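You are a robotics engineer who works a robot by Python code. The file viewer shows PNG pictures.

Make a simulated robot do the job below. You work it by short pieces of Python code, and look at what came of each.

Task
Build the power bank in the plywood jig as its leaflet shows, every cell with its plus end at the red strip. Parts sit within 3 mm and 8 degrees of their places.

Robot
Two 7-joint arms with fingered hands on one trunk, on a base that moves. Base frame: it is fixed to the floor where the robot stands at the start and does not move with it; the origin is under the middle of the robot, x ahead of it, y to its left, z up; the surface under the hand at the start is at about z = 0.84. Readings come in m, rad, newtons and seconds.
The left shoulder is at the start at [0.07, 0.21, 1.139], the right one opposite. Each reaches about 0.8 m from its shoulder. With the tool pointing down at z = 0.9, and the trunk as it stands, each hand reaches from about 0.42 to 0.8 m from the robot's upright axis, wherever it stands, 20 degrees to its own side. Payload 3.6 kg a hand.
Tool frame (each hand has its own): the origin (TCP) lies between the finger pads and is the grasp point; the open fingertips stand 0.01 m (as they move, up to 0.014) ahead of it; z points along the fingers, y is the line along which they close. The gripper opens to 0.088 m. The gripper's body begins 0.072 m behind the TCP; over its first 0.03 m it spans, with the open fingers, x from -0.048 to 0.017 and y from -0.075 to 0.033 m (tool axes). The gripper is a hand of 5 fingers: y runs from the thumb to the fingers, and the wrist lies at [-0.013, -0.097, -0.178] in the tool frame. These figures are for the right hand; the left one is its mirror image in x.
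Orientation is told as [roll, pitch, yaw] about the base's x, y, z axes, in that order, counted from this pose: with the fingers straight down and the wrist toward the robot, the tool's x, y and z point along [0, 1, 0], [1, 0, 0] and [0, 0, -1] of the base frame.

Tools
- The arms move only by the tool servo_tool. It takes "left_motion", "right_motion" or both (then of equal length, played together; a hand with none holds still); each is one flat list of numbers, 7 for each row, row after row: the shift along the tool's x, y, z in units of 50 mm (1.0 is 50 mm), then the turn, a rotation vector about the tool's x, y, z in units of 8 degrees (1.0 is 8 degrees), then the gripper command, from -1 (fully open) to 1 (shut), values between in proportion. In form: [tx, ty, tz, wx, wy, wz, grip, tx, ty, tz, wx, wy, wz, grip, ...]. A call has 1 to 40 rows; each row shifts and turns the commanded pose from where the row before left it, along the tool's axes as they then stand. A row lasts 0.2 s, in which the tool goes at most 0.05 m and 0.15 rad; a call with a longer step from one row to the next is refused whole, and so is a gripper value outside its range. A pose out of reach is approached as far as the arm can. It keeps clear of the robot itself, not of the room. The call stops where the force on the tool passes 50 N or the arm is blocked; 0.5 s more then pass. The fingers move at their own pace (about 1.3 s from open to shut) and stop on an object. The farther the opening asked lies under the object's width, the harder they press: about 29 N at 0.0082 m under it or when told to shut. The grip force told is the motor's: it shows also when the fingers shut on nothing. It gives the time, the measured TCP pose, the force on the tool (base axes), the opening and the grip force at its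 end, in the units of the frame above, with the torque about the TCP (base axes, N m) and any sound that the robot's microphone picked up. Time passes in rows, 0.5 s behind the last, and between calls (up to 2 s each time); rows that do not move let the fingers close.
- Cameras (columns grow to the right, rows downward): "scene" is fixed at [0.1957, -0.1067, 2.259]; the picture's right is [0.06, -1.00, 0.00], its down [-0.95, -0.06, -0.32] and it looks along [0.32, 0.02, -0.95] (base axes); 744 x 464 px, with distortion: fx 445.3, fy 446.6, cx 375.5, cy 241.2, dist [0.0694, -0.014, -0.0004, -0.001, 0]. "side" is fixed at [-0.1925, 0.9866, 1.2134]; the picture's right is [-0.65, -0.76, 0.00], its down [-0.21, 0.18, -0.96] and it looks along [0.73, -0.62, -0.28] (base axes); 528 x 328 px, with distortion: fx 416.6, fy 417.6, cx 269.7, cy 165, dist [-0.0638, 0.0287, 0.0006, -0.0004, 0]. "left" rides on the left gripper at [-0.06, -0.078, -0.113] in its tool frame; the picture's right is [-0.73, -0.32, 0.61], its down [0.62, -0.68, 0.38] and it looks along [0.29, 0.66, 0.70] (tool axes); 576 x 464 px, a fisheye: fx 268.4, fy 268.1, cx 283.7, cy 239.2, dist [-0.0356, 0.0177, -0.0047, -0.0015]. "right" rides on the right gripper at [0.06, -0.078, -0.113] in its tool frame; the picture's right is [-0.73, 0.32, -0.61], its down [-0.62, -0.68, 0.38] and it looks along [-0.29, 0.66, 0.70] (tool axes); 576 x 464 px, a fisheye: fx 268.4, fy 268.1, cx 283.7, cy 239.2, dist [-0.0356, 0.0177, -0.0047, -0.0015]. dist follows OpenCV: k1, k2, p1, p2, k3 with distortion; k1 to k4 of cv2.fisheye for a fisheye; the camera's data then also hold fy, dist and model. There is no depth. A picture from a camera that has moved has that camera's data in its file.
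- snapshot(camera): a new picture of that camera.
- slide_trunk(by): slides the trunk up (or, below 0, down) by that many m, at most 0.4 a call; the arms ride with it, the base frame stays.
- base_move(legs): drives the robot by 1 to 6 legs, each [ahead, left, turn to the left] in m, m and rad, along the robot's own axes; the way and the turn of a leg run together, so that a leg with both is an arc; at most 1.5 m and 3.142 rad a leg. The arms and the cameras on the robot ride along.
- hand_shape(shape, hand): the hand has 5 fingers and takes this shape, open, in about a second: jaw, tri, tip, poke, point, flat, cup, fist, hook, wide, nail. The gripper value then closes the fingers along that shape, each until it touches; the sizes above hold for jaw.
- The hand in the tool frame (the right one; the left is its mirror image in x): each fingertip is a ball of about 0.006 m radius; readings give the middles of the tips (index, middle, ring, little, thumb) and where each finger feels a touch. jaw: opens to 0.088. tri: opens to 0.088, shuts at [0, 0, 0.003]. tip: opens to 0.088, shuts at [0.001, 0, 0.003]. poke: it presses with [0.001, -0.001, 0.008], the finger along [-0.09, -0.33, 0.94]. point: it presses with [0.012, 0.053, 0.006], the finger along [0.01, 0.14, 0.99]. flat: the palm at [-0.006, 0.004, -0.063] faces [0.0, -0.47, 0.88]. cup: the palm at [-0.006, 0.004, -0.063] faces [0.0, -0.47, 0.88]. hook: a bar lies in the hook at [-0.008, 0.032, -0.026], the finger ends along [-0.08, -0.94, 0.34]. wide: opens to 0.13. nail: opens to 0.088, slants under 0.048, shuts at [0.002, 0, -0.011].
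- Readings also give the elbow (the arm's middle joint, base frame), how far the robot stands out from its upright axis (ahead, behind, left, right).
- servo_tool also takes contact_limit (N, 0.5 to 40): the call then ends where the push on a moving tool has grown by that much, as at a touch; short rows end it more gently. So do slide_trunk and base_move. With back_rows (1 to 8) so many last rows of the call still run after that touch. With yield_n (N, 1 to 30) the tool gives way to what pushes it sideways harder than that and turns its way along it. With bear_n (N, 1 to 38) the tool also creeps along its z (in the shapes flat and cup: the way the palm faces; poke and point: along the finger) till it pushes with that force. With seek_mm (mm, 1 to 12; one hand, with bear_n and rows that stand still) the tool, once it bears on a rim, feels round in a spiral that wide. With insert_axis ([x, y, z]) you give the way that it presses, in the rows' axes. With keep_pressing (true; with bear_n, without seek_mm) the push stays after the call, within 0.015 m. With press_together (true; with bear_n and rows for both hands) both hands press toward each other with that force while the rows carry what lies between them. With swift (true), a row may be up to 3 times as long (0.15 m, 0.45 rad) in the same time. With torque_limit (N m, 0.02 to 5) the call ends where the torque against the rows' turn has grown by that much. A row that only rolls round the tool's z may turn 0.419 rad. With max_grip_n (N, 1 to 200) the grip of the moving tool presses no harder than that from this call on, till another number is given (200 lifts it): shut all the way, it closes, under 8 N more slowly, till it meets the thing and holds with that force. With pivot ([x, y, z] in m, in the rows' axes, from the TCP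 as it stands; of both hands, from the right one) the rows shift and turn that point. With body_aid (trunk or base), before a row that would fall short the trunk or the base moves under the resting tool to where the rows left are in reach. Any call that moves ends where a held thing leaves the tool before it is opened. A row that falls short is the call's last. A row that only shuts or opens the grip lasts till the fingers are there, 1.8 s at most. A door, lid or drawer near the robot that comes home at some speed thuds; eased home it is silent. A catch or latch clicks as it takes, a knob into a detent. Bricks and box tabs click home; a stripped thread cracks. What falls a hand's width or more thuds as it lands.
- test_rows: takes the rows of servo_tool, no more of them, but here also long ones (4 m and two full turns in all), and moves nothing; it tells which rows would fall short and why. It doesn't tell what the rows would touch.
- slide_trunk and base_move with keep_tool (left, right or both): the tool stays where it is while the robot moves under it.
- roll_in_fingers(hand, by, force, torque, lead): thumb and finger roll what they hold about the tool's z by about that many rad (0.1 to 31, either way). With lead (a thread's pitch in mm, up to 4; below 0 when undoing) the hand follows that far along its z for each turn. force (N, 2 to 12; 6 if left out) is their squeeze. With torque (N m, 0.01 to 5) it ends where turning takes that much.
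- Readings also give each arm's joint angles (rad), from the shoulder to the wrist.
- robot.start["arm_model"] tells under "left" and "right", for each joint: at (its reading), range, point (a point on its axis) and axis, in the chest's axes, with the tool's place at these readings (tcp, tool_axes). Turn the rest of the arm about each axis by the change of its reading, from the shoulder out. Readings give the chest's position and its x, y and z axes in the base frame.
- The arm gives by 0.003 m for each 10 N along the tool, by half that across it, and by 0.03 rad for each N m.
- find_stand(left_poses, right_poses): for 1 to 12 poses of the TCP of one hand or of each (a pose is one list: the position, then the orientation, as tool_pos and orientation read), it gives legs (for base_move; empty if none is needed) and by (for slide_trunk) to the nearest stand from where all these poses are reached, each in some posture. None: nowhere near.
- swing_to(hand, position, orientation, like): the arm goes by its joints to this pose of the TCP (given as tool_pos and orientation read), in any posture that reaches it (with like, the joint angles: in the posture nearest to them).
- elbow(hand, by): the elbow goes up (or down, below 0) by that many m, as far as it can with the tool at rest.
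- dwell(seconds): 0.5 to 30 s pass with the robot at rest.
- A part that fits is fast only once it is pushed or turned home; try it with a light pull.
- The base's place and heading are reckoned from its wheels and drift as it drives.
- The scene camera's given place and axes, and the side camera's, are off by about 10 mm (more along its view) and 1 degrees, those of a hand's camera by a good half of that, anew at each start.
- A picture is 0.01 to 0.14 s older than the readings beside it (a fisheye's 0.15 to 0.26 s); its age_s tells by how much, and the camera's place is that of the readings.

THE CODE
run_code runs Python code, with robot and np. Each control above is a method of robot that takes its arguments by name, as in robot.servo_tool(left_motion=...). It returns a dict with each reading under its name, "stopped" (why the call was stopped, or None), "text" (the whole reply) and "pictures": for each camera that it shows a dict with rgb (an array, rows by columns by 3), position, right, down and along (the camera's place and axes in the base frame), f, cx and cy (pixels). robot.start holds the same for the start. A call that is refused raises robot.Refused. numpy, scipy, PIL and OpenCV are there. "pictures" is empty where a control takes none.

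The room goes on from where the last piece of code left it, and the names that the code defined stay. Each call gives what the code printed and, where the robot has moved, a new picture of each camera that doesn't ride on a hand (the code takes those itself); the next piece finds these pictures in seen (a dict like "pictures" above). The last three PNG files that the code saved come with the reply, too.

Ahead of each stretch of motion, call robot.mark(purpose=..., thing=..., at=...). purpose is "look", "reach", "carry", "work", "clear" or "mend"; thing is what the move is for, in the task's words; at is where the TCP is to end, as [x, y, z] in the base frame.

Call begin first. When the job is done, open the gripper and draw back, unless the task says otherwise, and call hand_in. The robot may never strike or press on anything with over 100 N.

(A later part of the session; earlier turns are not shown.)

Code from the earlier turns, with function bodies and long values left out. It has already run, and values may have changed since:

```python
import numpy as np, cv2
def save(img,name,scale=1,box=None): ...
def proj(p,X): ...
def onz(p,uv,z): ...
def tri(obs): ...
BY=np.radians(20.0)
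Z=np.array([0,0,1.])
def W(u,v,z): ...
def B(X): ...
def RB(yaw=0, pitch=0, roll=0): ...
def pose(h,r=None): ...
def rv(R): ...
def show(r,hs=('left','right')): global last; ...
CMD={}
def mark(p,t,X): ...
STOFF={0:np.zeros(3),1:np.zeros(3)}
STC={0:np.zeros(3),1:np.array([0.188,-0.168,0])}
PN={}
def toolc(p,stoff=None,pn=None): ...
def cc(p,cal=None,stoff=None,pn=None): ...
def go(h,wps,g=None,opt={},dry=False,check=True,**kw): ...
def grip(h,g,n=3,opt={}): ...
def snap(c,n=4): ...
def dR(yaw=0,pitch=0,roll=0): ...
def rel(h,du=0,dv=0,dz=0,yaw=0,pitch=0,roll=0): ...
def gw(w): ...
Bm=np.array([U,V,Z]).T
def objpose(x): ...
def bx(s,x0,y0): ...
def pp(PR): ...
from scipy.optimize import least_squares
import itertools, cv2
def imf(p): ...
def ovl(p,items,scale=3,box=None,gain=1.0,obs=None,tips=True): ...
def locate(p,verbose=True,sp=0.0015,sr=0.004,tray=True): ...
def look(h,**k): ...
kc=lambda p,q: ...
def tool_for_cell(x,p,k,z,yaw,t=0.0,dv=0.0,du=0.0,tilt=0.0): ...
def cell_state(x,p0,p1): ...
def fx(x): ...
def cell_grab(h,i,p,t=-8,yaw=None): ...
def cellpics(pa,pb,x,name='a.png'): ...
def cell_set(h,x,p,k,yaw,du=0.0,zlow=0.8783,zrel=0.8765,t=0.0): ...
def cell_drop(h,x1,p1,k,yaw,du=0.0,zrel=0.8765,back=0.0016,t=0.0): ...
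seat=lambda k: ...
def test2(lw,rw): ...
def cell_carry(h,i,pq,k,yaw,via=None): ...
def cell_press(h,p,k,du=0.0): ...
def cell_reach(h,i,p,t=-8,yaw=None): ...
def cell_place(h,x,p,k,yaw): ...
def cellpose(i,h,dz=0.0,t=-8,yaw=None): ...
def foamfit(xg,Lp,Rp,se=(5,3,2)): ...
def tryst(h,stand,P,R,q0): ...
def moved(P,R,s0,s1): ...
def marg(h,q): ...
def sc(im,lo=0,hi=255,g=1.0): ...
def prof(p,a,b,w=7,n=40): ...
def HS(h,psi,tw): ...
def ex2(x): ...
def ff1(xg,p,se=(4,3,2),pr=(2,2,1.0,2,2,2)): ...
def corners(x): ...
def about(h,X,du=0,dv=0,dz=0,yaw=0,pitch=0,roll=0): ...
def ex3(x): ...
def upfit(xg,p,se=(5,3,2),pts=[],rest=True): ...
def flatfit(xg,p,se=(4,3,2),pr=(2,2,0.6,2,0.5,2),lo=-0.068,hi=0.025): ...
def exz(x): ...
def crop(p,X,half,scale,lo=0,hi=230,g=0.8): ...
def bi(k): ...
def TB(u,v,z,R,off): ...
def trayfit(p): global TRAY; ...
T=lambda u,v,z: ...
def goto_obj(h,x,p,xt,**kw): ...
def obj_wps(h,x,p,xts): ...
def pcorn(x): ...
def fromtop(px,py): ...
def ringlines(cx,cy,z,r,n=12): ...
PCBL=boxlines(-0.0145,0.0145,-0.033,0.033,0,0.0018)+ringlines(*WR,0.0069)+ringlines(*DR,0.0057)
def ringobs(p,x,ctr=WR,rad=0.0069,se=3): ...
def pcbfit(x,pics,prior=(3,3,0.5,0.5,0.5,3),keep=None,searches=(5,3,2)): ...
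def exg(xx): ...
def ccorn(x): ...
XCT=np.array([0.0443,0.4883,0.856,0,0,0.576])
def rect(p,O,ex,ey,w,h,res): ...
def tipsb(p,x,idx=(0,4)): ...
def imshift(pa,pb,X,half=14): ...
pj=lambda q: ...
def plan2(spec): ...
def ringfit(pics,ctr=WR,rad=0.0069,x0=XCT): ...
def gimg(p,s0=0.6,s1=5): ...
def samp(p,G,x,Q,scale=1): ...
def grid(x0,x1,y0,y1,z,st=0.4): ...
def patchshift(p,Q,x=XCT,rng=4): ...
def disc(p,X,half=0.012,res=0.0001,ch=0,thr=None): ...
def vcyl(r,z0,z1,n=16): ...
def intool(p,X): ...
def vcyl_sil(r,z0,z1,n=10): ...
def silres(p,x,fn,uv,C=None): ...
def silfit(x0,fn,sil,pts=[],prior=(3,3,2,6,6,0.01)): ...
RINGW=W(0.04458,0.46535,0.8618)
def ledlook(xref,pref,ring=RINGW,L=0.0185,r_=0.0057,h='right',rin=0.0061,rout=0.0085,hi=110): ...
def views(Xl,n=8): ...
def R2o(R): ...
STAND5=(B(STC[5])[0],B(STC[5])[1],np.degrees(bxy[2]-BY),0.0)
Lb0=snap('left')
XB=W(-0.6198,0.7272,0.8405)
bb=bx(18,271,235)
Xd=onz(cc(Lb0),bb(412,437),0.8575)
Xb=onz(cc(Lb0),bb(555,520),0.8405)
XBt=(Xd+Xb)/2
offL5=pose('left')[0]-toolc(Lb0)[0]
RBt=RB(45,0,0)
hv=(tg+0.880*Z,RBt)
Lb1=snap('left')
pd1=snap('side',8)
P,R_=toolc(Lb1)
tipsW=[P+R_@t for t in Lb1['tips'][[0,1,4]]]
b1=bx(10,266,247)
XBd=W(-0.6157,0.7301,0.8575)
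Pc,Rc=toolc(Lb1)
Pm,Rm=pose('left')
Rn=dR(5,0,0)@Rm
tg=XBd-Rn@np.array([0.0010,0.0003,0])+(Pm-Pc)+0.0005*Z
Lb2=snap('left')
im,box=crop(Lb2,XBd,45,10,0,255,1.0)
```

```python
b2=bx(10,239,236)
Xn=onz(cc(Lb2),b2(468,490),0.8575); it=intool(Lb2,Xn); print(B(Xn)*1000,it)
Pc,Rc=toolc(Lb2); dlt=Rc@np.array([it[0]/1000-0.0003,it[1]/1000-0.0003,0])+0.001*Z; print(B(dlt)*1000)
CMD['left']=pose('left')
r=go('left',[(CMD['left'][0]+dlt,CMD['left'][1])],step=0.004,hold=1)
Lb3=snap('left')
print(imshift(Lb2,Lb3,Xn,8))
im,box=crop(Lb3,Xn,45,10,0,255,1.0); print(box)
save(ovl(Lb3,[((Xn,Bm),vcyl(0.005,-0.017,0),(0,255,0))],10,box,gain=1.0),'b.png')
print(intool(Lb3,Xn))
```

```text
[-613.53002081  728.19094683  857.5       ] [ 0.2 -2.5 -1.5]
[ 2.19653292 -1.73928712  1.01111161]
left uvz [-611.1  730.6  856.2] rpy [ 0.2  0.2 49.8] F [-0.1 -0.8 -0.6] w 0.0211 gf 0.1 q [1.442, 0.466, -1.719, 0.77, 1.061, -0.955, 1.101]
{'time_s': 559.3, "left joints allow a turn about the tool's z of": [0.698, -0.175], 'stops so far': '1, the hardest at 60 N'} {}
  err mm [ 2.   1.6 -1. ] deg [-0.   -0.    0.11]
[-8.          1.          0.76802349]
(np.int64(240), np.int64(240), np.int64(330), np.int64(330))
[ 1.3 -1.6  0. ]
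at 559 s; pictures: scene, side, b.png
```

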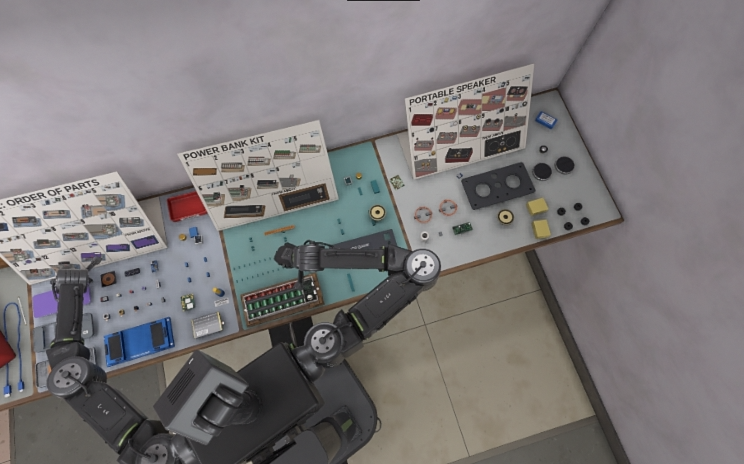

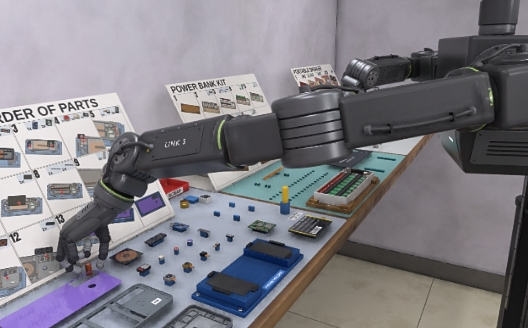

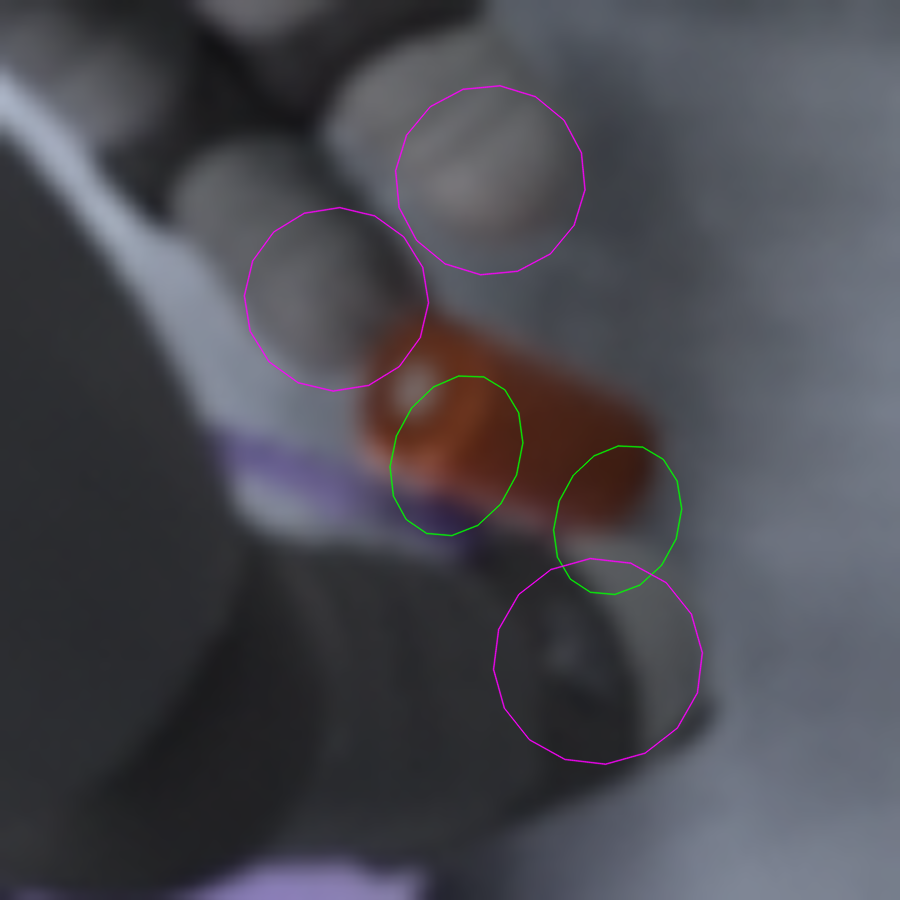

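```python
b3=bx(10,240,240)
Xn=onz(cc(Lb3),b3(440,398),0.8575); it=intool(Lb3,Xn); print(B(Xn)*1000,it,pp(toolc(Lb3)))
if abs(it[0]-0.3)<2.6 and abs(it[1]-0.3)<3:
    r=grip('left',1,1,dict(max_grip_n=2.5))
    Lb4=snap('left')
    im,box=crop(Lb4,Xn,45,10,0,200,0.9); print(box); save(im,'a.png')
    pd2=snap('side',8); im,box=crop(pd2,XB+0.018*Z,30,15,0,255,0.7); save(im,'b.png')
```

```text
[-616.19855532  731.18552922  857.5       ] [ 0.8  2.4 -0. ] (array([-613.9,  730.2,  857.5]), array([49.59,  0.16,  0.2 ]))
left uvz [-611.   730.4  856.3] rpy [ 0.2  0.2 49.8] F [-0.6  0.1  0.2] w 0.002 gf 2.8 q [1.442, 0.466, -1.719, 0.77, 1.061, -0.955, 1.101]
{'time_s': 560.8, "left joints allow a turn about the tool's z of": [0.698, -0.175], 'stops so far': '1, the hardest at 60 N'} {'left_mean force': [-0.09, 0.33, 0.01], 'left_touch': [[-0.0026, 0.0043, 0.003], [0.0042, 0.0043, 0.0046], None, None, [0.0003, -0.0042, 0.003]], 'right_mean force': [0.13, -0.14, -0.17]}
  tips [[-0.007, 0.0064, 0.003], [0.0066, 0.0074, 0.0038], [0.0218, -0.0058, -0.0485], [0.0299, -0.0059, -0.0544], [-0.0016, -0.0087, 0.0037]]
(np.int64(239), np.int64(234), np.int64(329), np.int64(324))
at 561 s; pictures: scene, side, a.png, b.png
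```

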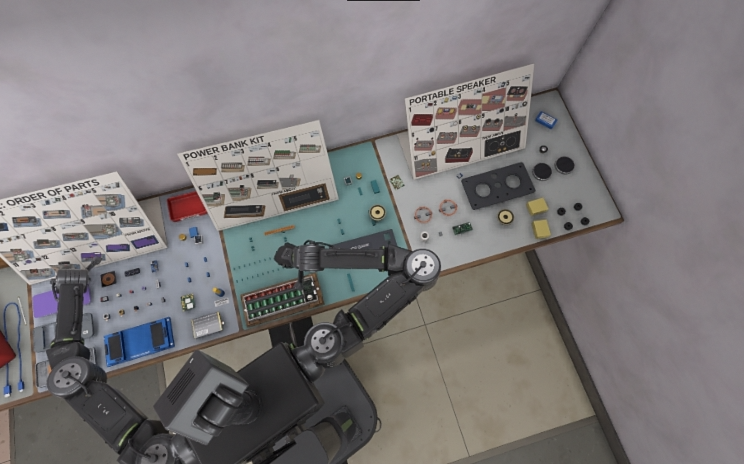

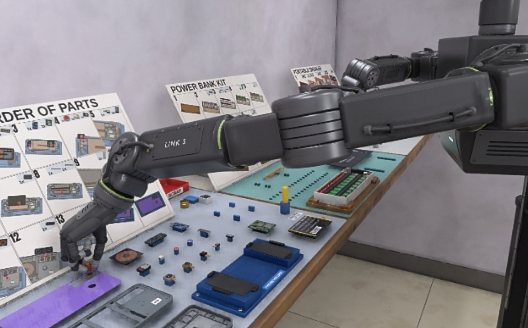

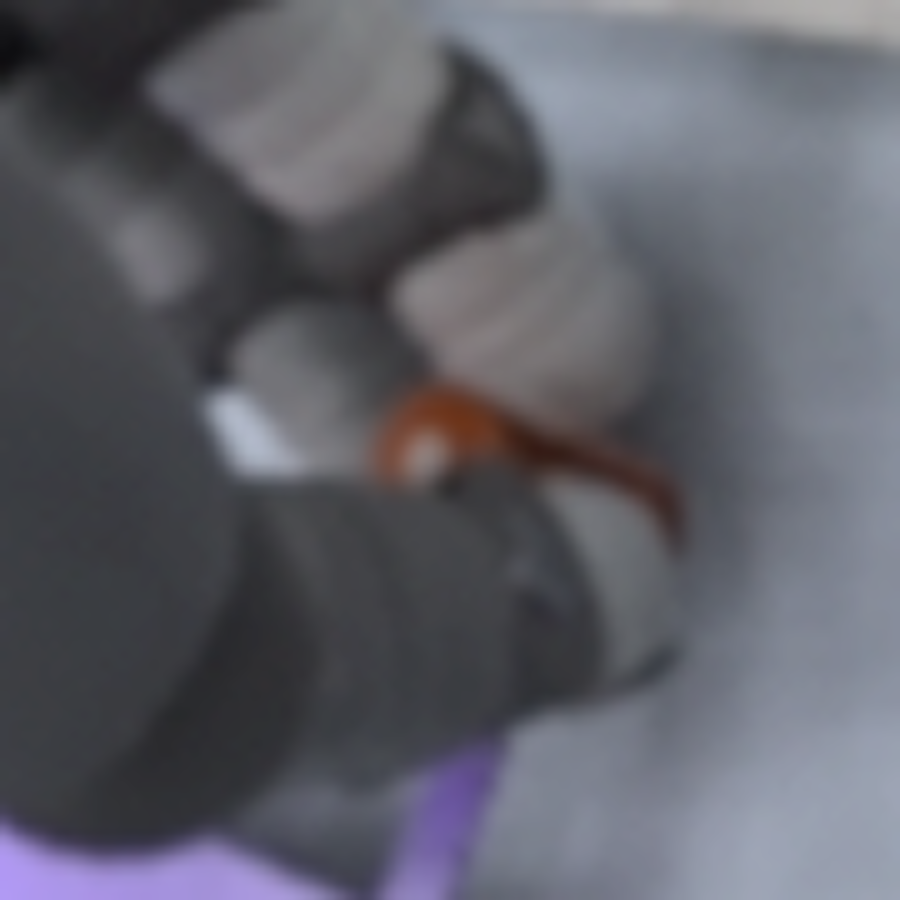

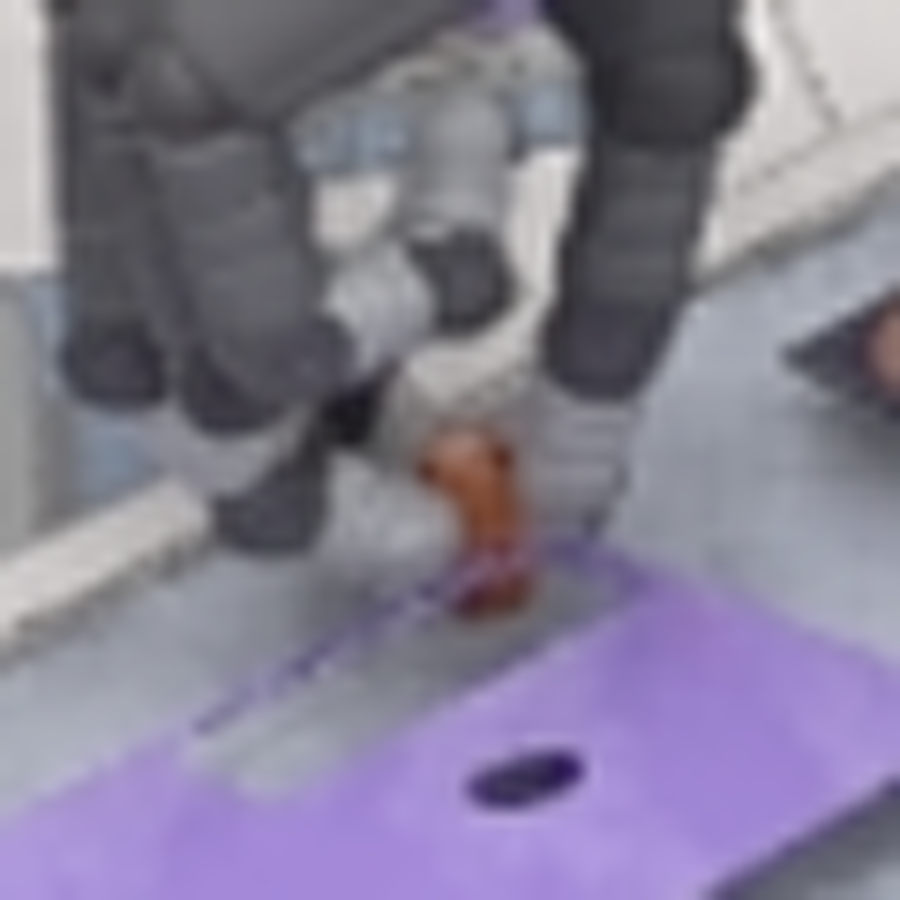

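```python
CMD['left']=pose('left')
mark('carry','red button',W(0.0444,0.482,0.875))
r=go('left',[rel('left',0.0008,0.0008,0.030)],step=0.012)
Lb5=snap('left'); print(imshift(Lb4,Lb5,Xn,7))
im,box=crop(Lb5,toolc(Lb5)[0]-0.003*Z,45,10,0,200,0.9); print(box); save(im,'a.png')
pd2=snap('side',8); im,box=crop(pd2,XB+0.030*Z,30,15,0,255,0.7); save(im,'b.png')
```

```text
left uvz [-610.9  728.6  887.5] rpy [ 0.2  0.2 49.8] F [0.  0.3 0.6] w 0.0018 gf 2.7 q [1.508, 0.497, -1.751, 0.838, 1.094, -1.002, 1.11]
{'time_s': 562.3, "left joints allow a turn about the tool's z of": [0.873, -0.349], 'stops so far': '1, the hardest at 60 N'} {'left_touch': [[-0.0032, 0.003, 0.0032], [0.0045, 0.0046, 0.0038], None, None, [0.0006, -0.0042, 0.0031]]}
  err mm [-0.6 -2.7  1.2] deg [0. 0. 0.]
[-0.31  0.37  0.88]
(np.int64(244), np.int64(238), np.int64(334), np.int64(328))
at 562 s; pictures: scene, side, a.png, b.png
```

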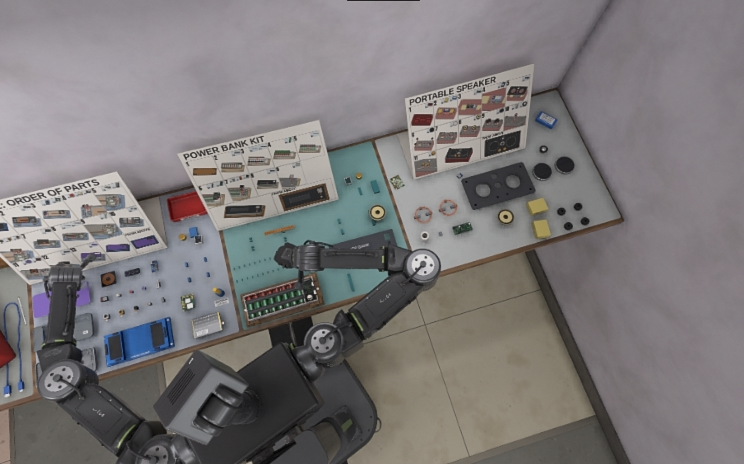

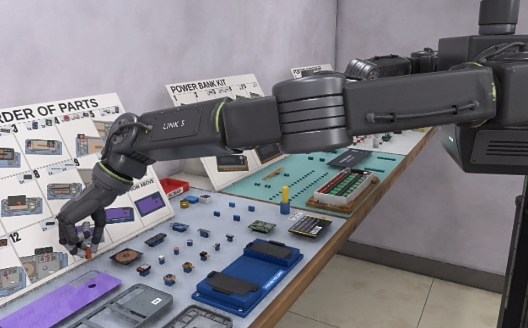

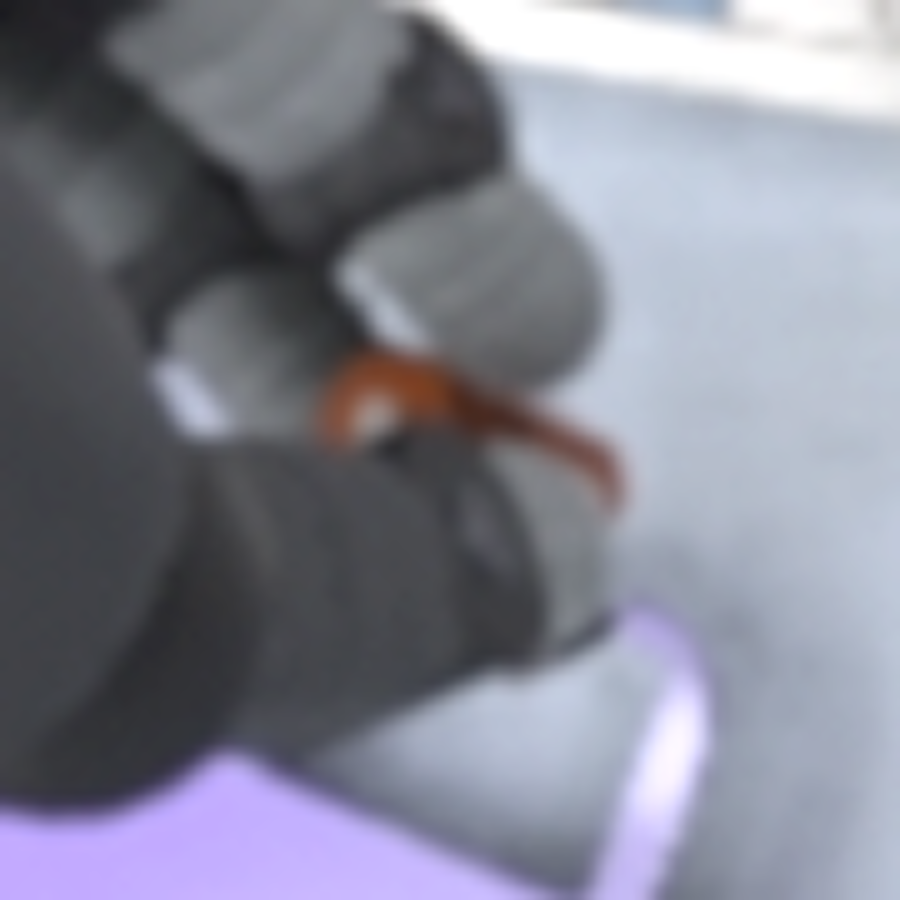

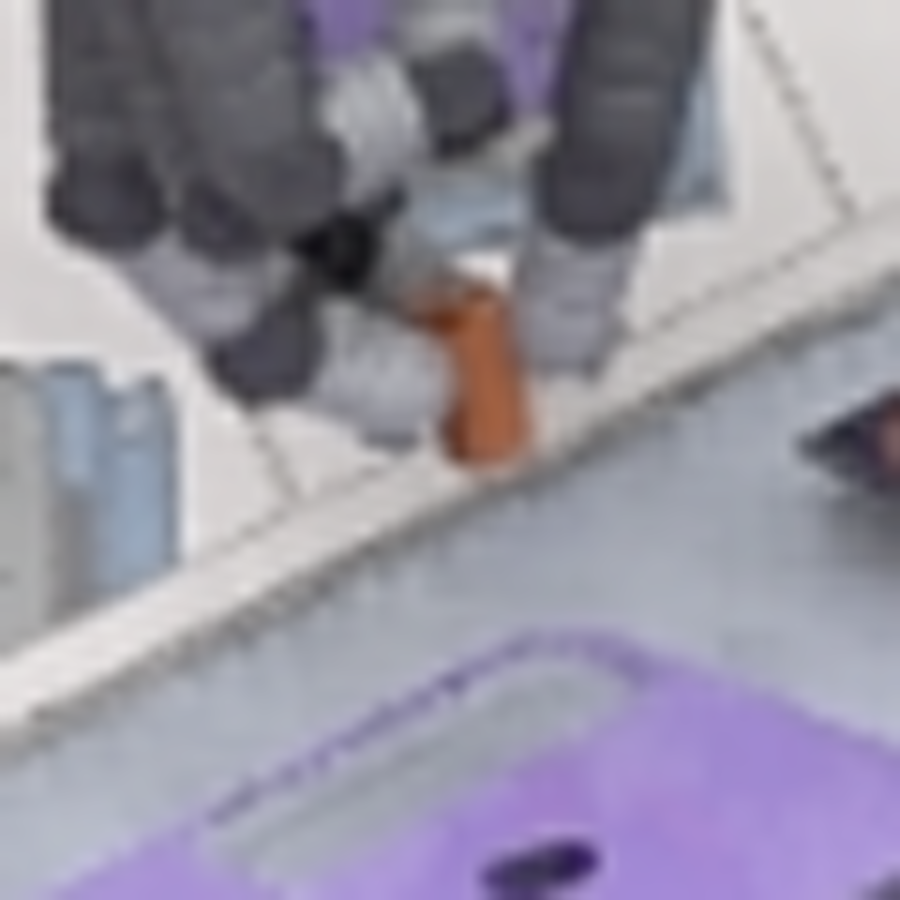

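```python
r=go('left',[(W(-0.585,0.700,0.930),RB(52,0,0)),(W(-0.370,0.530,0.950),RB(75,0,0))],step=0.04,blend=0.03)
th=np.radians(STAND5[2]); d=0.315
r=robot.base_move(legs=[[-np.sin(th)*d,-np.cos(th)*d,0.0]]); show(r); print(r['robot x, y, heading'],r['chest axes'],r['chest position'],r['stands out'])
bxy=r['robot x, y, heading']
STOFF[6]=STOFF[2].copy(); STC[6]=np.array([bxy[0],bxy[1],0.]); STAND=6
STAND6=(B(STC[6])[0],B(STC[6])[1],np.degrees(bxy[2]-BY),0.0); print(STAND6)
CMD['left']=pose('left'); CMD['right']=pose('right')
Lb6=look('left',sp=0.005,sr=0.01); Rb6=look('right',sp=0.005,sr=0.01)
print(imshift(Lb5,Lb6,toolc(Lb5)[0],7))
save(np.hstack([ovl(Lb6,[(objpose(XCT),PCBL,(0,255,0))],1,None,gain=1.2),ovl(Rb6,[(objpose(XCT),PCBL,(0,255,0))],1,None,gain=1.2)]),'a.png')
```

```text
left uvz [-370.2  527.6  949.7] rpy [-0.2 -0.2 75.2] F [ 1.3 -1.  -0.3] w 0.0009 gf 2.1 q [2.253, 0.311, -2.346, 2.096, 1.531, -1.361, 2.578]
{'time_s': 565.0, "left joints allow a turn about the tool's z of": [1.571, -0.873], 'stops so far': '1, the hardest at 60 N'} {'left_touch': [[-0.0024, 0.003, 0.0034], [0.0048, 0.0041, 0.0038], None, None, [0.0013, -0.0045, 0.0028]]}
  err mm [-0.2 -2.4 -0.3] deg [0.28 0.16 0.17]
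left uvz [-52.7 528.1 948.9] rpy [-0.1 -0.1 75.2] F [ 0.1 -0.4 -0.2] w 0.0009 gf 3.0 q [2.218, 0.267, -2.334, 2.014, 1.555, -1.37, 2.536]
right uvz [334.1 561.2 947.5] rpy [-0.2 -0.2 49.7] F [ 0.5  0.7 -0.4] w 0.0 gf 2.9 q [1.471, 1.602, -1.529, 2.473, 1.274, -0.923, 0.414]
{'time_s': 567.9, 'stops so far': '1, the hardest at 60 N'} {'left_touch': [[-0.003, 0.002, 0.0029], [0.0059, 0.0031, 0.0037], None, None, [0.0004, -0.0043, 0.0031]]}
[0.1888, -0.1622, 0.67] [[0.7826, 0.6225, -0.0023], [-0.6225, 0.7826, 0.0007], [0.0023, 0.0009, 1.0]] [0.1913, -0.1571, 1.1398] [0.504, 0.267, 0.338, 0.584]
(np.float64(0.2169915461513606), np.float64(0.12193829955695605), np.float64(18.38817227376516), 0.0)
left 395 pts 5 ridge 88 med 0.09 corr [ 2.9 -3.3  1.5] [-0.16  0.16  0.31] sd [0.2 0.2 0.3] tool [-53.5 527.  950.7] [75.28 -0.12 -0.01]
right 396 pts 97 ridge 49 med 0.2 corr [ 2.  -1.5 -0.3] [0.04 0.02 0.44] sd [0.2 0.2 0.4] tool [334.7 561.3 948.2] [49.87 -0.34 -0.16]
[ 0.31 -0.79  0.89]
at 568 s; pictures: scene, side, a.png
```

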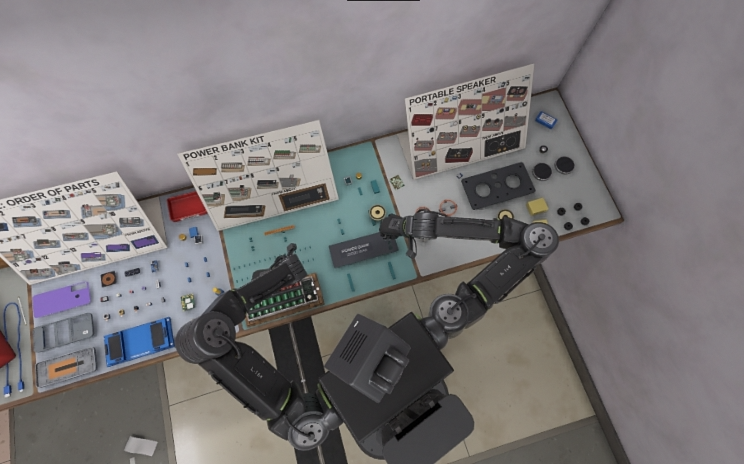

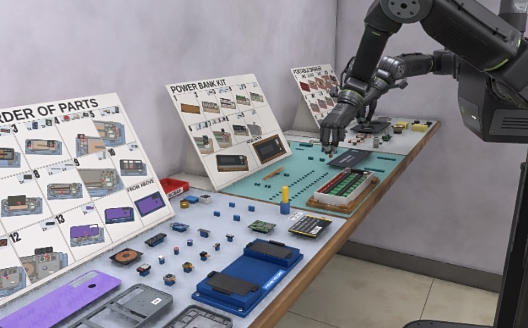

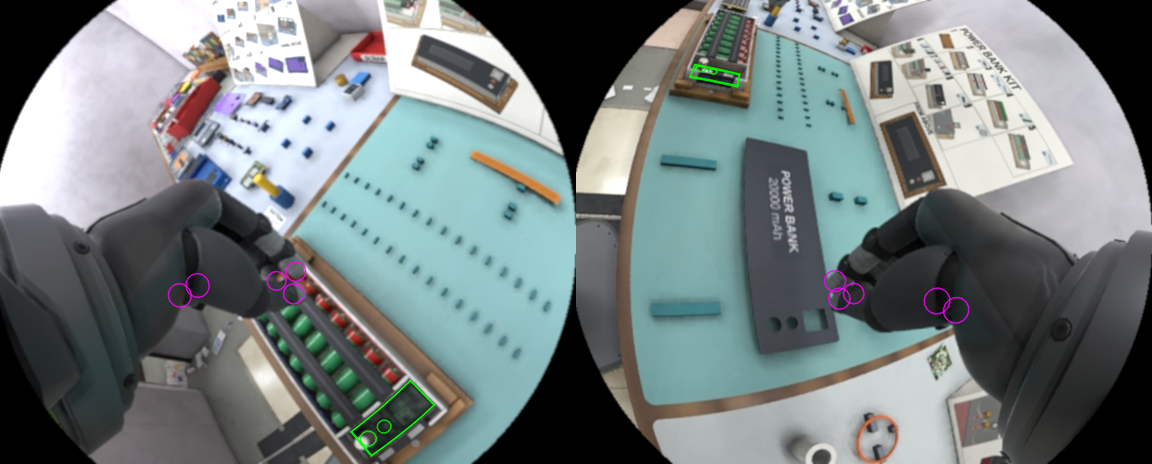

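```python
def refit_stand(k,pics):
    tg=[toolc(p) for p in pics]
    def f(s):
        e=[]
        for p,(P,R) in zip(pics,tg):
            P2,R2_=toolc(p,stoff=s,pn=np.zeros(6)); e+=list((P2-P)[:2]/0.001)+[rv(R2_@R.T)[2]/0.003]
        return e
    s=least_squares(f,STOFF[k],x_scale=1e-3).x
    return s
s6=refit_stand(6,[Lb6,Rb6]); print(STOFF[6],s6)
STOFF[6]=s6
for p in (Lb6,Rb6): PN.pop(p['id'],None); locate(p,sp=0.002)
offL=pose('left')[0]-toolc(Lb6)[0]; print(B(offL)*1000)
# dark ring position from the seated board
RINGD=RINGW+Bm@np.array([np.cos(0.01)*0.0001-0.0168*0.01,0.0168,-0.0004]); print(B(RINGD)*1000)
for yaw in (88,82):
    Rn=RB(yaw,0,0); tg=RINGD-Rn@np.array([0.0003,0,0])+offL; tg[2]=0
    go('left',[(tg+W(-0.015,0.008,0.925),Rn),(tg+0.896*Z,Rn),(tg+0.871*Z,Rn)],dry=True)
```

```text
[-0.0034994   0.00163268 -0.00392549] [ 0.00001752 -0.00255686  0.00094598]
left 395 pts 5 ridge 88 med 0.1 corr [ 1.2 -0.6  1.4] [-0.14  0.14  0.02] sd [0.2 0.2 0.3] tool [-53.5 526.9 950.6] [75.27 -0.14 -0.03]
right 396 pts 97 ridge 49 med 0.2 corr [-1.3  0.5 -0.3] [0.03 0.02 0.16] sd [0.2 0.2 0.4] tool [334.7 561.3 948.2] [49.86 -0.34 -0.16]
[ 0.80071345  1.12515025 -1.69098097]
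[ 44.511995 482.15     861.4     ]
6 rows: every row is in reach
6 rows: every row is in reach
at 568 s; pictures: scene, side
```

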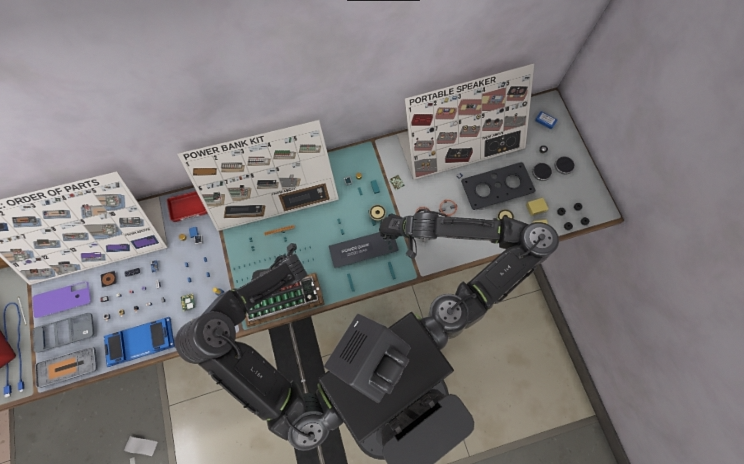

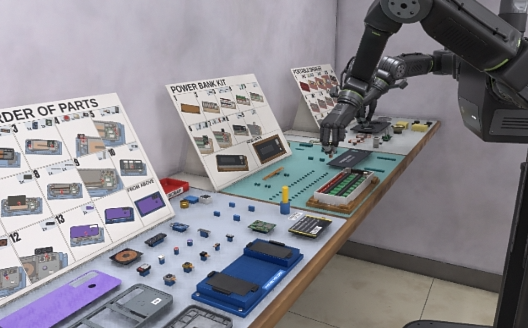

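```python
Rn=RB(88,0,0); tg=RINGD-Rn@np.array([0.0005,0,0])+offL; tg[2]=0
r=go('left',[(tg+W(-0.012,0.006,0.920),Rn),(tg+0.893*Z,Rn)],step=0.025,blend=0.015,hold=1)
Lb7=look('left',sp=0.002); Rb7=look('right',sp=0.002)
P,R_=toolc(Lb7); Xax=P+R_@np.array([0.0005,0,0.0165])
BTL=vcyl(0.0045,0,0.018)
im,box=crop(Lb7,Xax,45,10,0,140,0.75); print(box); save(im,'a.png'); boxL=box
save(ovl(Lb7,[((Xax,Bm),BTL,(0,255,255)),((RINGD,Bm),ringlines(0,0,0,0.005,24)+ringlines(0,0,0,0.0068,24),(0,255,0))],10,box,gain=2.0),'b.png')
im,box=crop(Rb7,Xax,25,16,0,200,0.8); print(box); boxR=box
save(np.hstack([im,ovl(Rb7,[((Xax,Bm),BTL,(0,255,255))],16,box,gain=1.4,tips=False)]),'c.png')
```

```text
left uvz [ 43.1 483.7 893.3] rpy [-0.3 -0.2 88. ] F [ 0.2 -0.5 -0.6] w 0.0009 gf 2.3 q [2.093, -0.051, -2.264, 1.97, 1.761, -1.4, 2.969]
{'time_s': 569.7, "left joints allow a turn about the tool's z of": [2.269, -0.524], 'stops so far': '1, the hardest at 60 N'} {'left_touch': [[-0.0026, 0.0031, 0.0034], [0.0051, 0.0039, 0.004], None, None, [0.001, -0.0038, 0.0034]]}
  err mm [-2.2 -0.1  0.3] deg [0.29 0.16 0.  ]
left 397 pts 3 ridge 71 med 0.08 corr [-0.2  3.3  1.2] [-0.06 -0.08  0.06] sd [0.2 0.3 0.7] tool [ 42.5 483.4 894.3] [88.07 -0.1  -0.33]
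right 398 pts 96 ridge 33 med 0.16 corr [-0.5  2.4  0.9] [-0.01  0.02  0.08] sd [0.2 0.2 0.4] tool [333.7 561.5 948.7] [49.91 -0.31 -0.2 ]
(np.int64(256), np.int64(244), np.int64(346), np.int64(334))
(np.int64(116), np.int64(36), np.int64(166), np.int64(86))
at 570 s; pictures: scene, side, a.png, b.png, c.png
```

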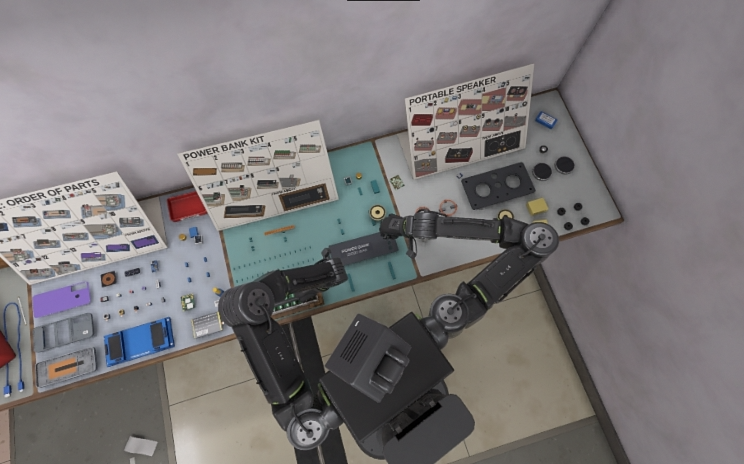

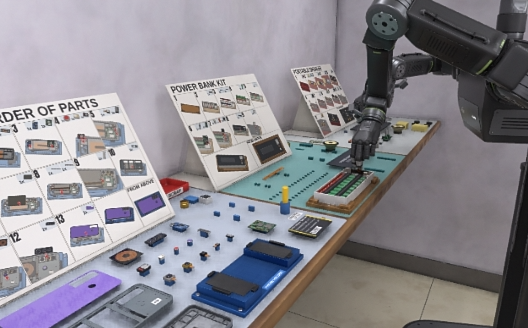

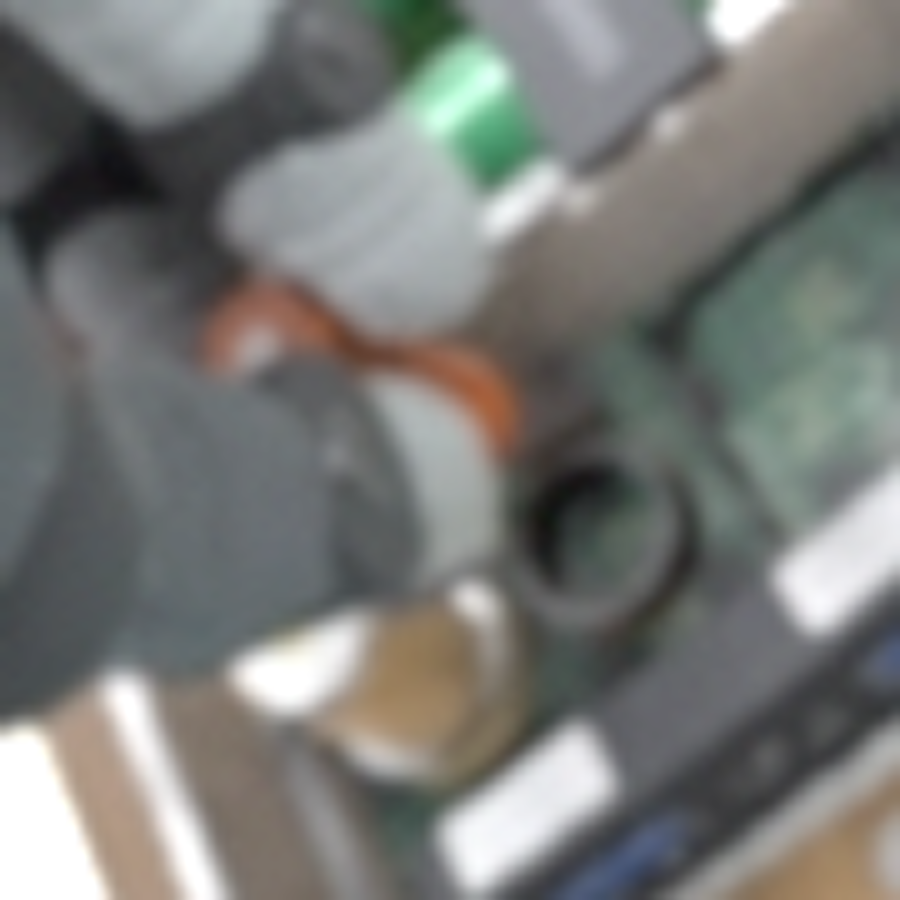

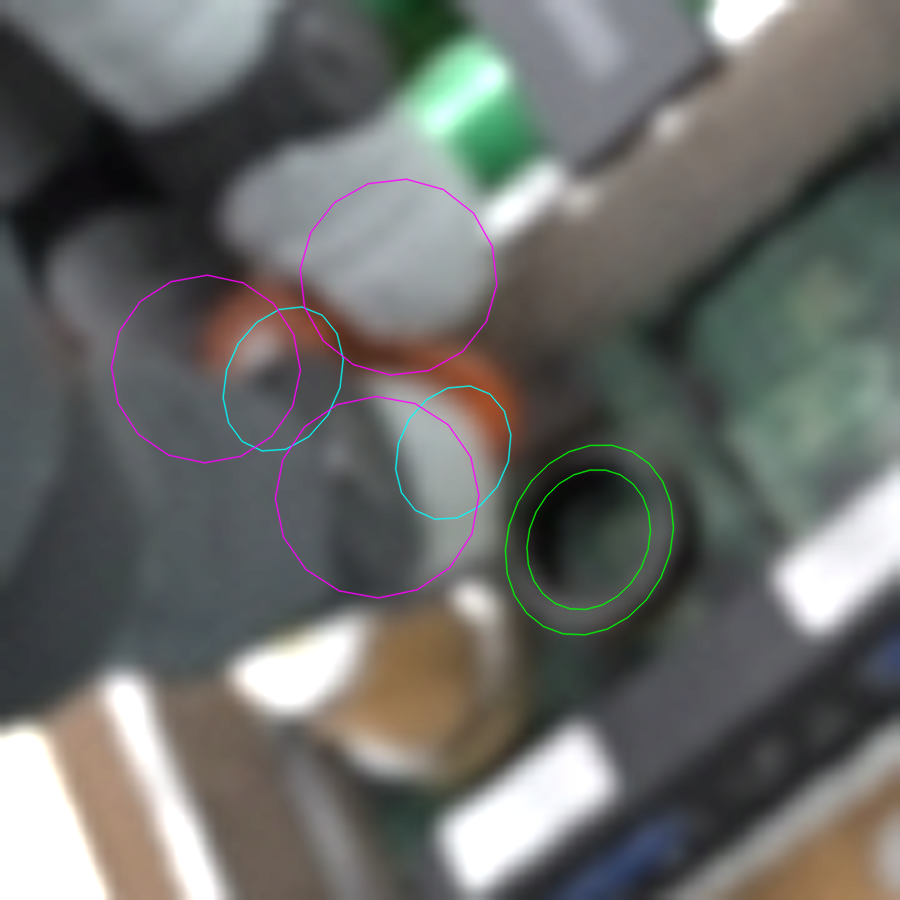

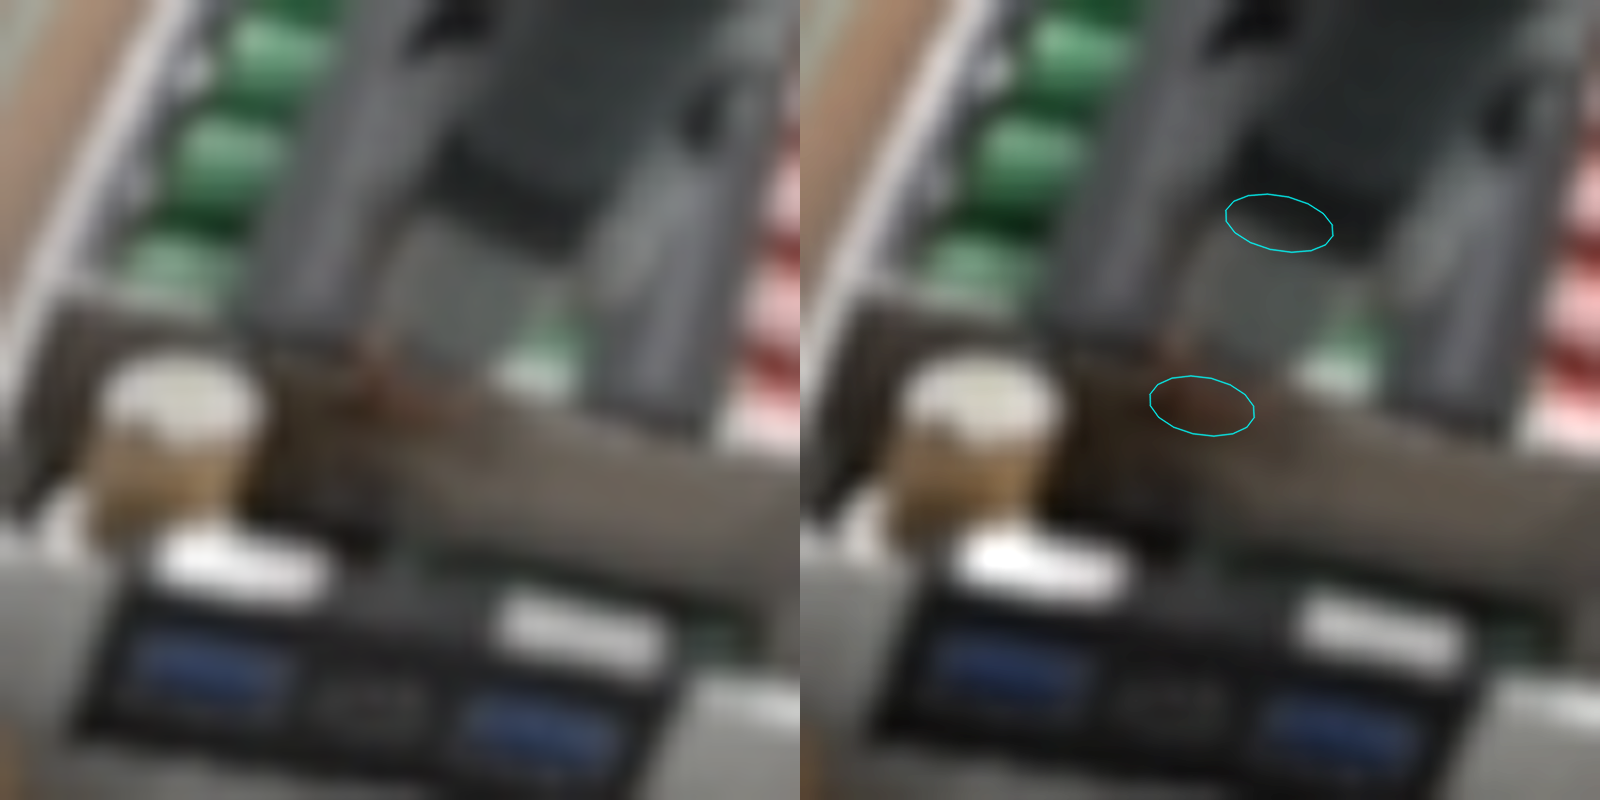

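```python
BTF=vcyl_sil(0.0045,0,0.0185,14)
b4=bx(10,239,234); b5_=bx(10,244,238); b7=bx(10,256,244)
P4,R4=toolc(Lb4)
x0=np.r_[B(P4)[:2],0.8405,0,0,0]
x4=silfit(x0,BTF,[(Lb4,b4(*q)) for q in [(600,445),(650,470),(675,495),(686,525),(680,552),(450,383),(385,418),(372,462)]],prior=(3,3,0.3,2,2,0.01))
O,R_=objpose(x4); piv=R4.T@(O+R_@np.array([0,0,0.0135])-P4); print('pivot in tool',piv*1000)
def btnfit(p,bxx,ptsl):
    P,R=toolc(p); Xp=P+R@piv; x0=np.r_[B(Xp-0.0135*Z),0,0,0]; pr=np.array([2,2,1,6,6,0.01])*np.array([1e-3]*3+[1]*3); C=cc(p)
    def f(y):
        xx=x0+y*pr; O,Ro=objpose(xx)
        return np.array([silres(p,xx,BTF,bxx(*q),C)/0.4 for q in ptsl]+list((O+Ro@np.array([0,0,0.0135])-Xp)/np.array([0.0004,0.0004,0.0006]))+list(y))
    s=least_squares(f,np.zeros(6),loss='soft_l1',f_scale=1.5); x=x0+s.x*pr; print(fx(x),np.round(s.fun[:-6],1)); return x
XB7=btnfit(Lb7,b7,[(445,342),(480,355),(508,385),(522,420),(516,450),(262,283),(215,320),(205,352)])
print('rel',B(objpose(XB7)[0]-RINGD)*1000)
save(ovl(Lb7,[(objpose(XB7),BTL,(0,255,255)),((RINGD,Bm),ringlines(0,0,0,0.005,24)+ringlines(0,0,0,0.0068,24),(0,255,0))],10,boxL,gain=2.0,tips=False),'b.png')
save(ovl(Rb7,[(objpose(XB7),BTL,(0,255,255))],16,boxR,gain=1.6,tips=False),'c.png')
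```

```text
fit [-614.7  730.9  840.6   -0.1   -7.    -0. ] sd [0.46 0.21 0.31 0.99 2.82 0.01] res [ 0.5 -0.2 -0.4  1.2  1.3 -0.1  1.4  0.9]
pivot in tool [0.95340115 2.32299362 3.59324491]
[ 41.5 484.7 877.6   8.8  -6.4  -0. ] [ 0.5  0.4 -1.5  1.   1.4 -0.1  0.9  0.4  0.1  0.3  0.1]
rel [-2.97339256  2.58562348 16.15935828]
at 570 s; pictures: b.png, c.png
```

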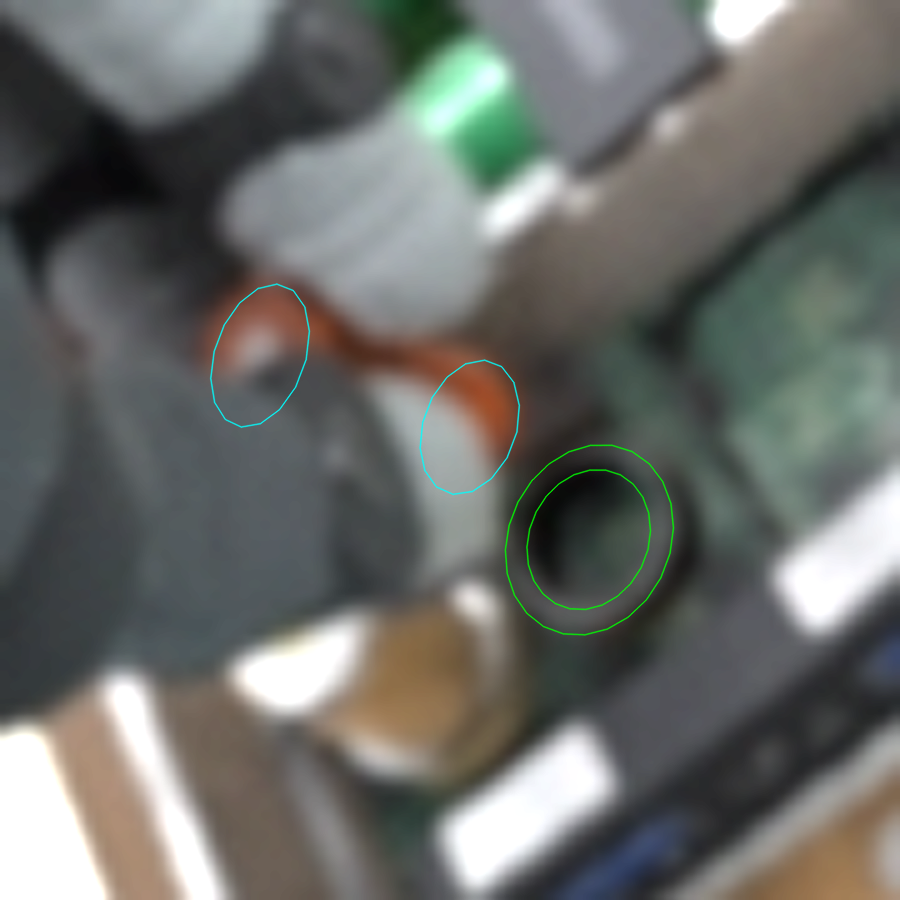

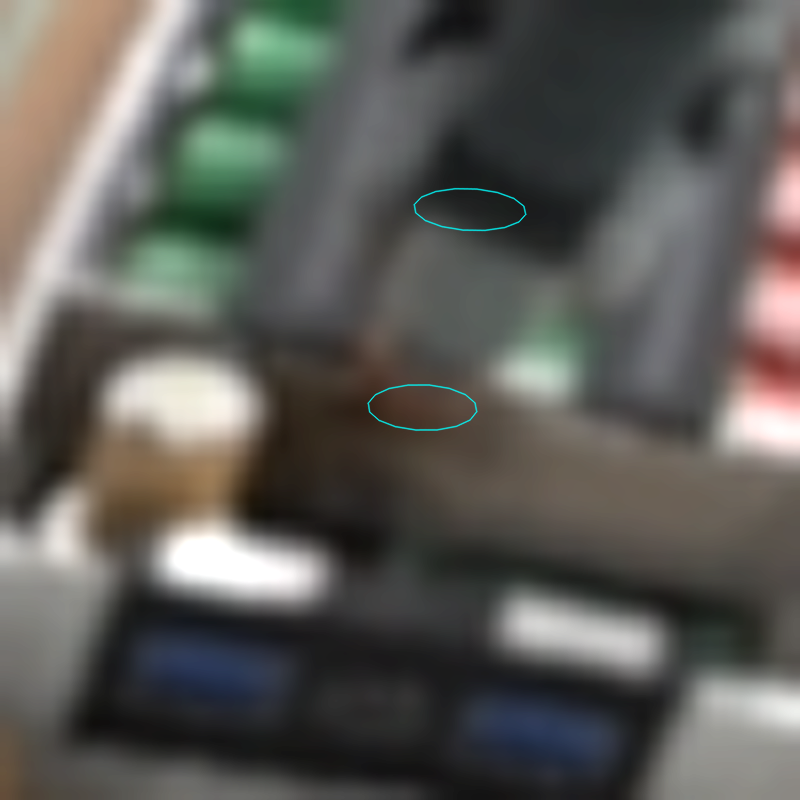

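```python
def dome_sil(r,hc,n=12):
    def fn(c):
        d=np.hypot(c[0],c[1]); a0=np.arctan2(c[1],c[0]); h=np.arccos(min(r/d,1)); E=[]
        pt=lambda a,z:np.array([r*np.cos(a),r*np.sin(a),z])
        for s in (-1,1): E.append((pt(a0+s*h,0),pt(a0+s*h,hc)))
        A=np.linspace(a0-h,a0+h,n+1); E+=[(pt(A[k],0),pt(A[k+1],0)) for k in range(n)]
        o=np.array([0,0,hc]); w=(c-o)/np.linalg.norm(c-o); e1=np.cross([0,0,1.],w); e1/=np.linalg.norm(e1); e2=np.cross(w,e1)
        Q=[o+r*(np.cos(a)*e1+np.sin(a)*e2) for a in np.linspace(0,np.pi,n+1)]; E+=[(Q[k],Q[k+1]) for k in range(n)]
        return E
    return fn
def redimg(p): 
    a=imf(p).astype(float); return (a[...,0]-a[...,1])/(a[...,0]+a[...,1]+10)
from skimage import measure
```

```text
Traceback (most recent call last):
  File "code377", line 13, in <module>
    from skimage import measure
ModuleNotFoundError: No module named 'skimage'
at 570 s; pictures: none, as the robot has not moved
```

```python
def redshow(p,box,scale,lo=-0.05,hi=0.45):
    a=redimg(p)[box[1]:box[3],box[0]:box[2]]; a=cv2.resize(a.astype(np.float32),None,fx=scale,fy=scale,interpolation=cv2.INTER_CUBIC)
    return np.repeat((np.clip((a-lo)/(hi-lo),0,1)*255).astype(np.uint8)[...,None],3,2).copy()
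Rb7b=snap('right',24); PN[Rb7b['id']]=PN[Rb7['id']].copy()
Lb7b=snap('left',12); PN[Lb7b['id']]=PN[Lb7['id']].copy()
bxs=(255,255,325,305)
save(np.vstack([np.hstack([redshow(Lb3,bxs,10),redshow(Lb4,bxs,10)]),np.hstack([redshow(Lb5,bxs,10),redshow(Lb7b,bxs,10)])]),'a.png')
im,box=crop(Rb7b,Xax,25,16,10,130,0.8)
save(np.hstack([im,redshow(Rb7b,box,16,-0.02,0.25)]),'b.png'); print(box)
```

```text
(np.int64(116), np.int64(36), np.int64(166), np.int64(86))
at 570 s; pictures: a.png, b.png
```

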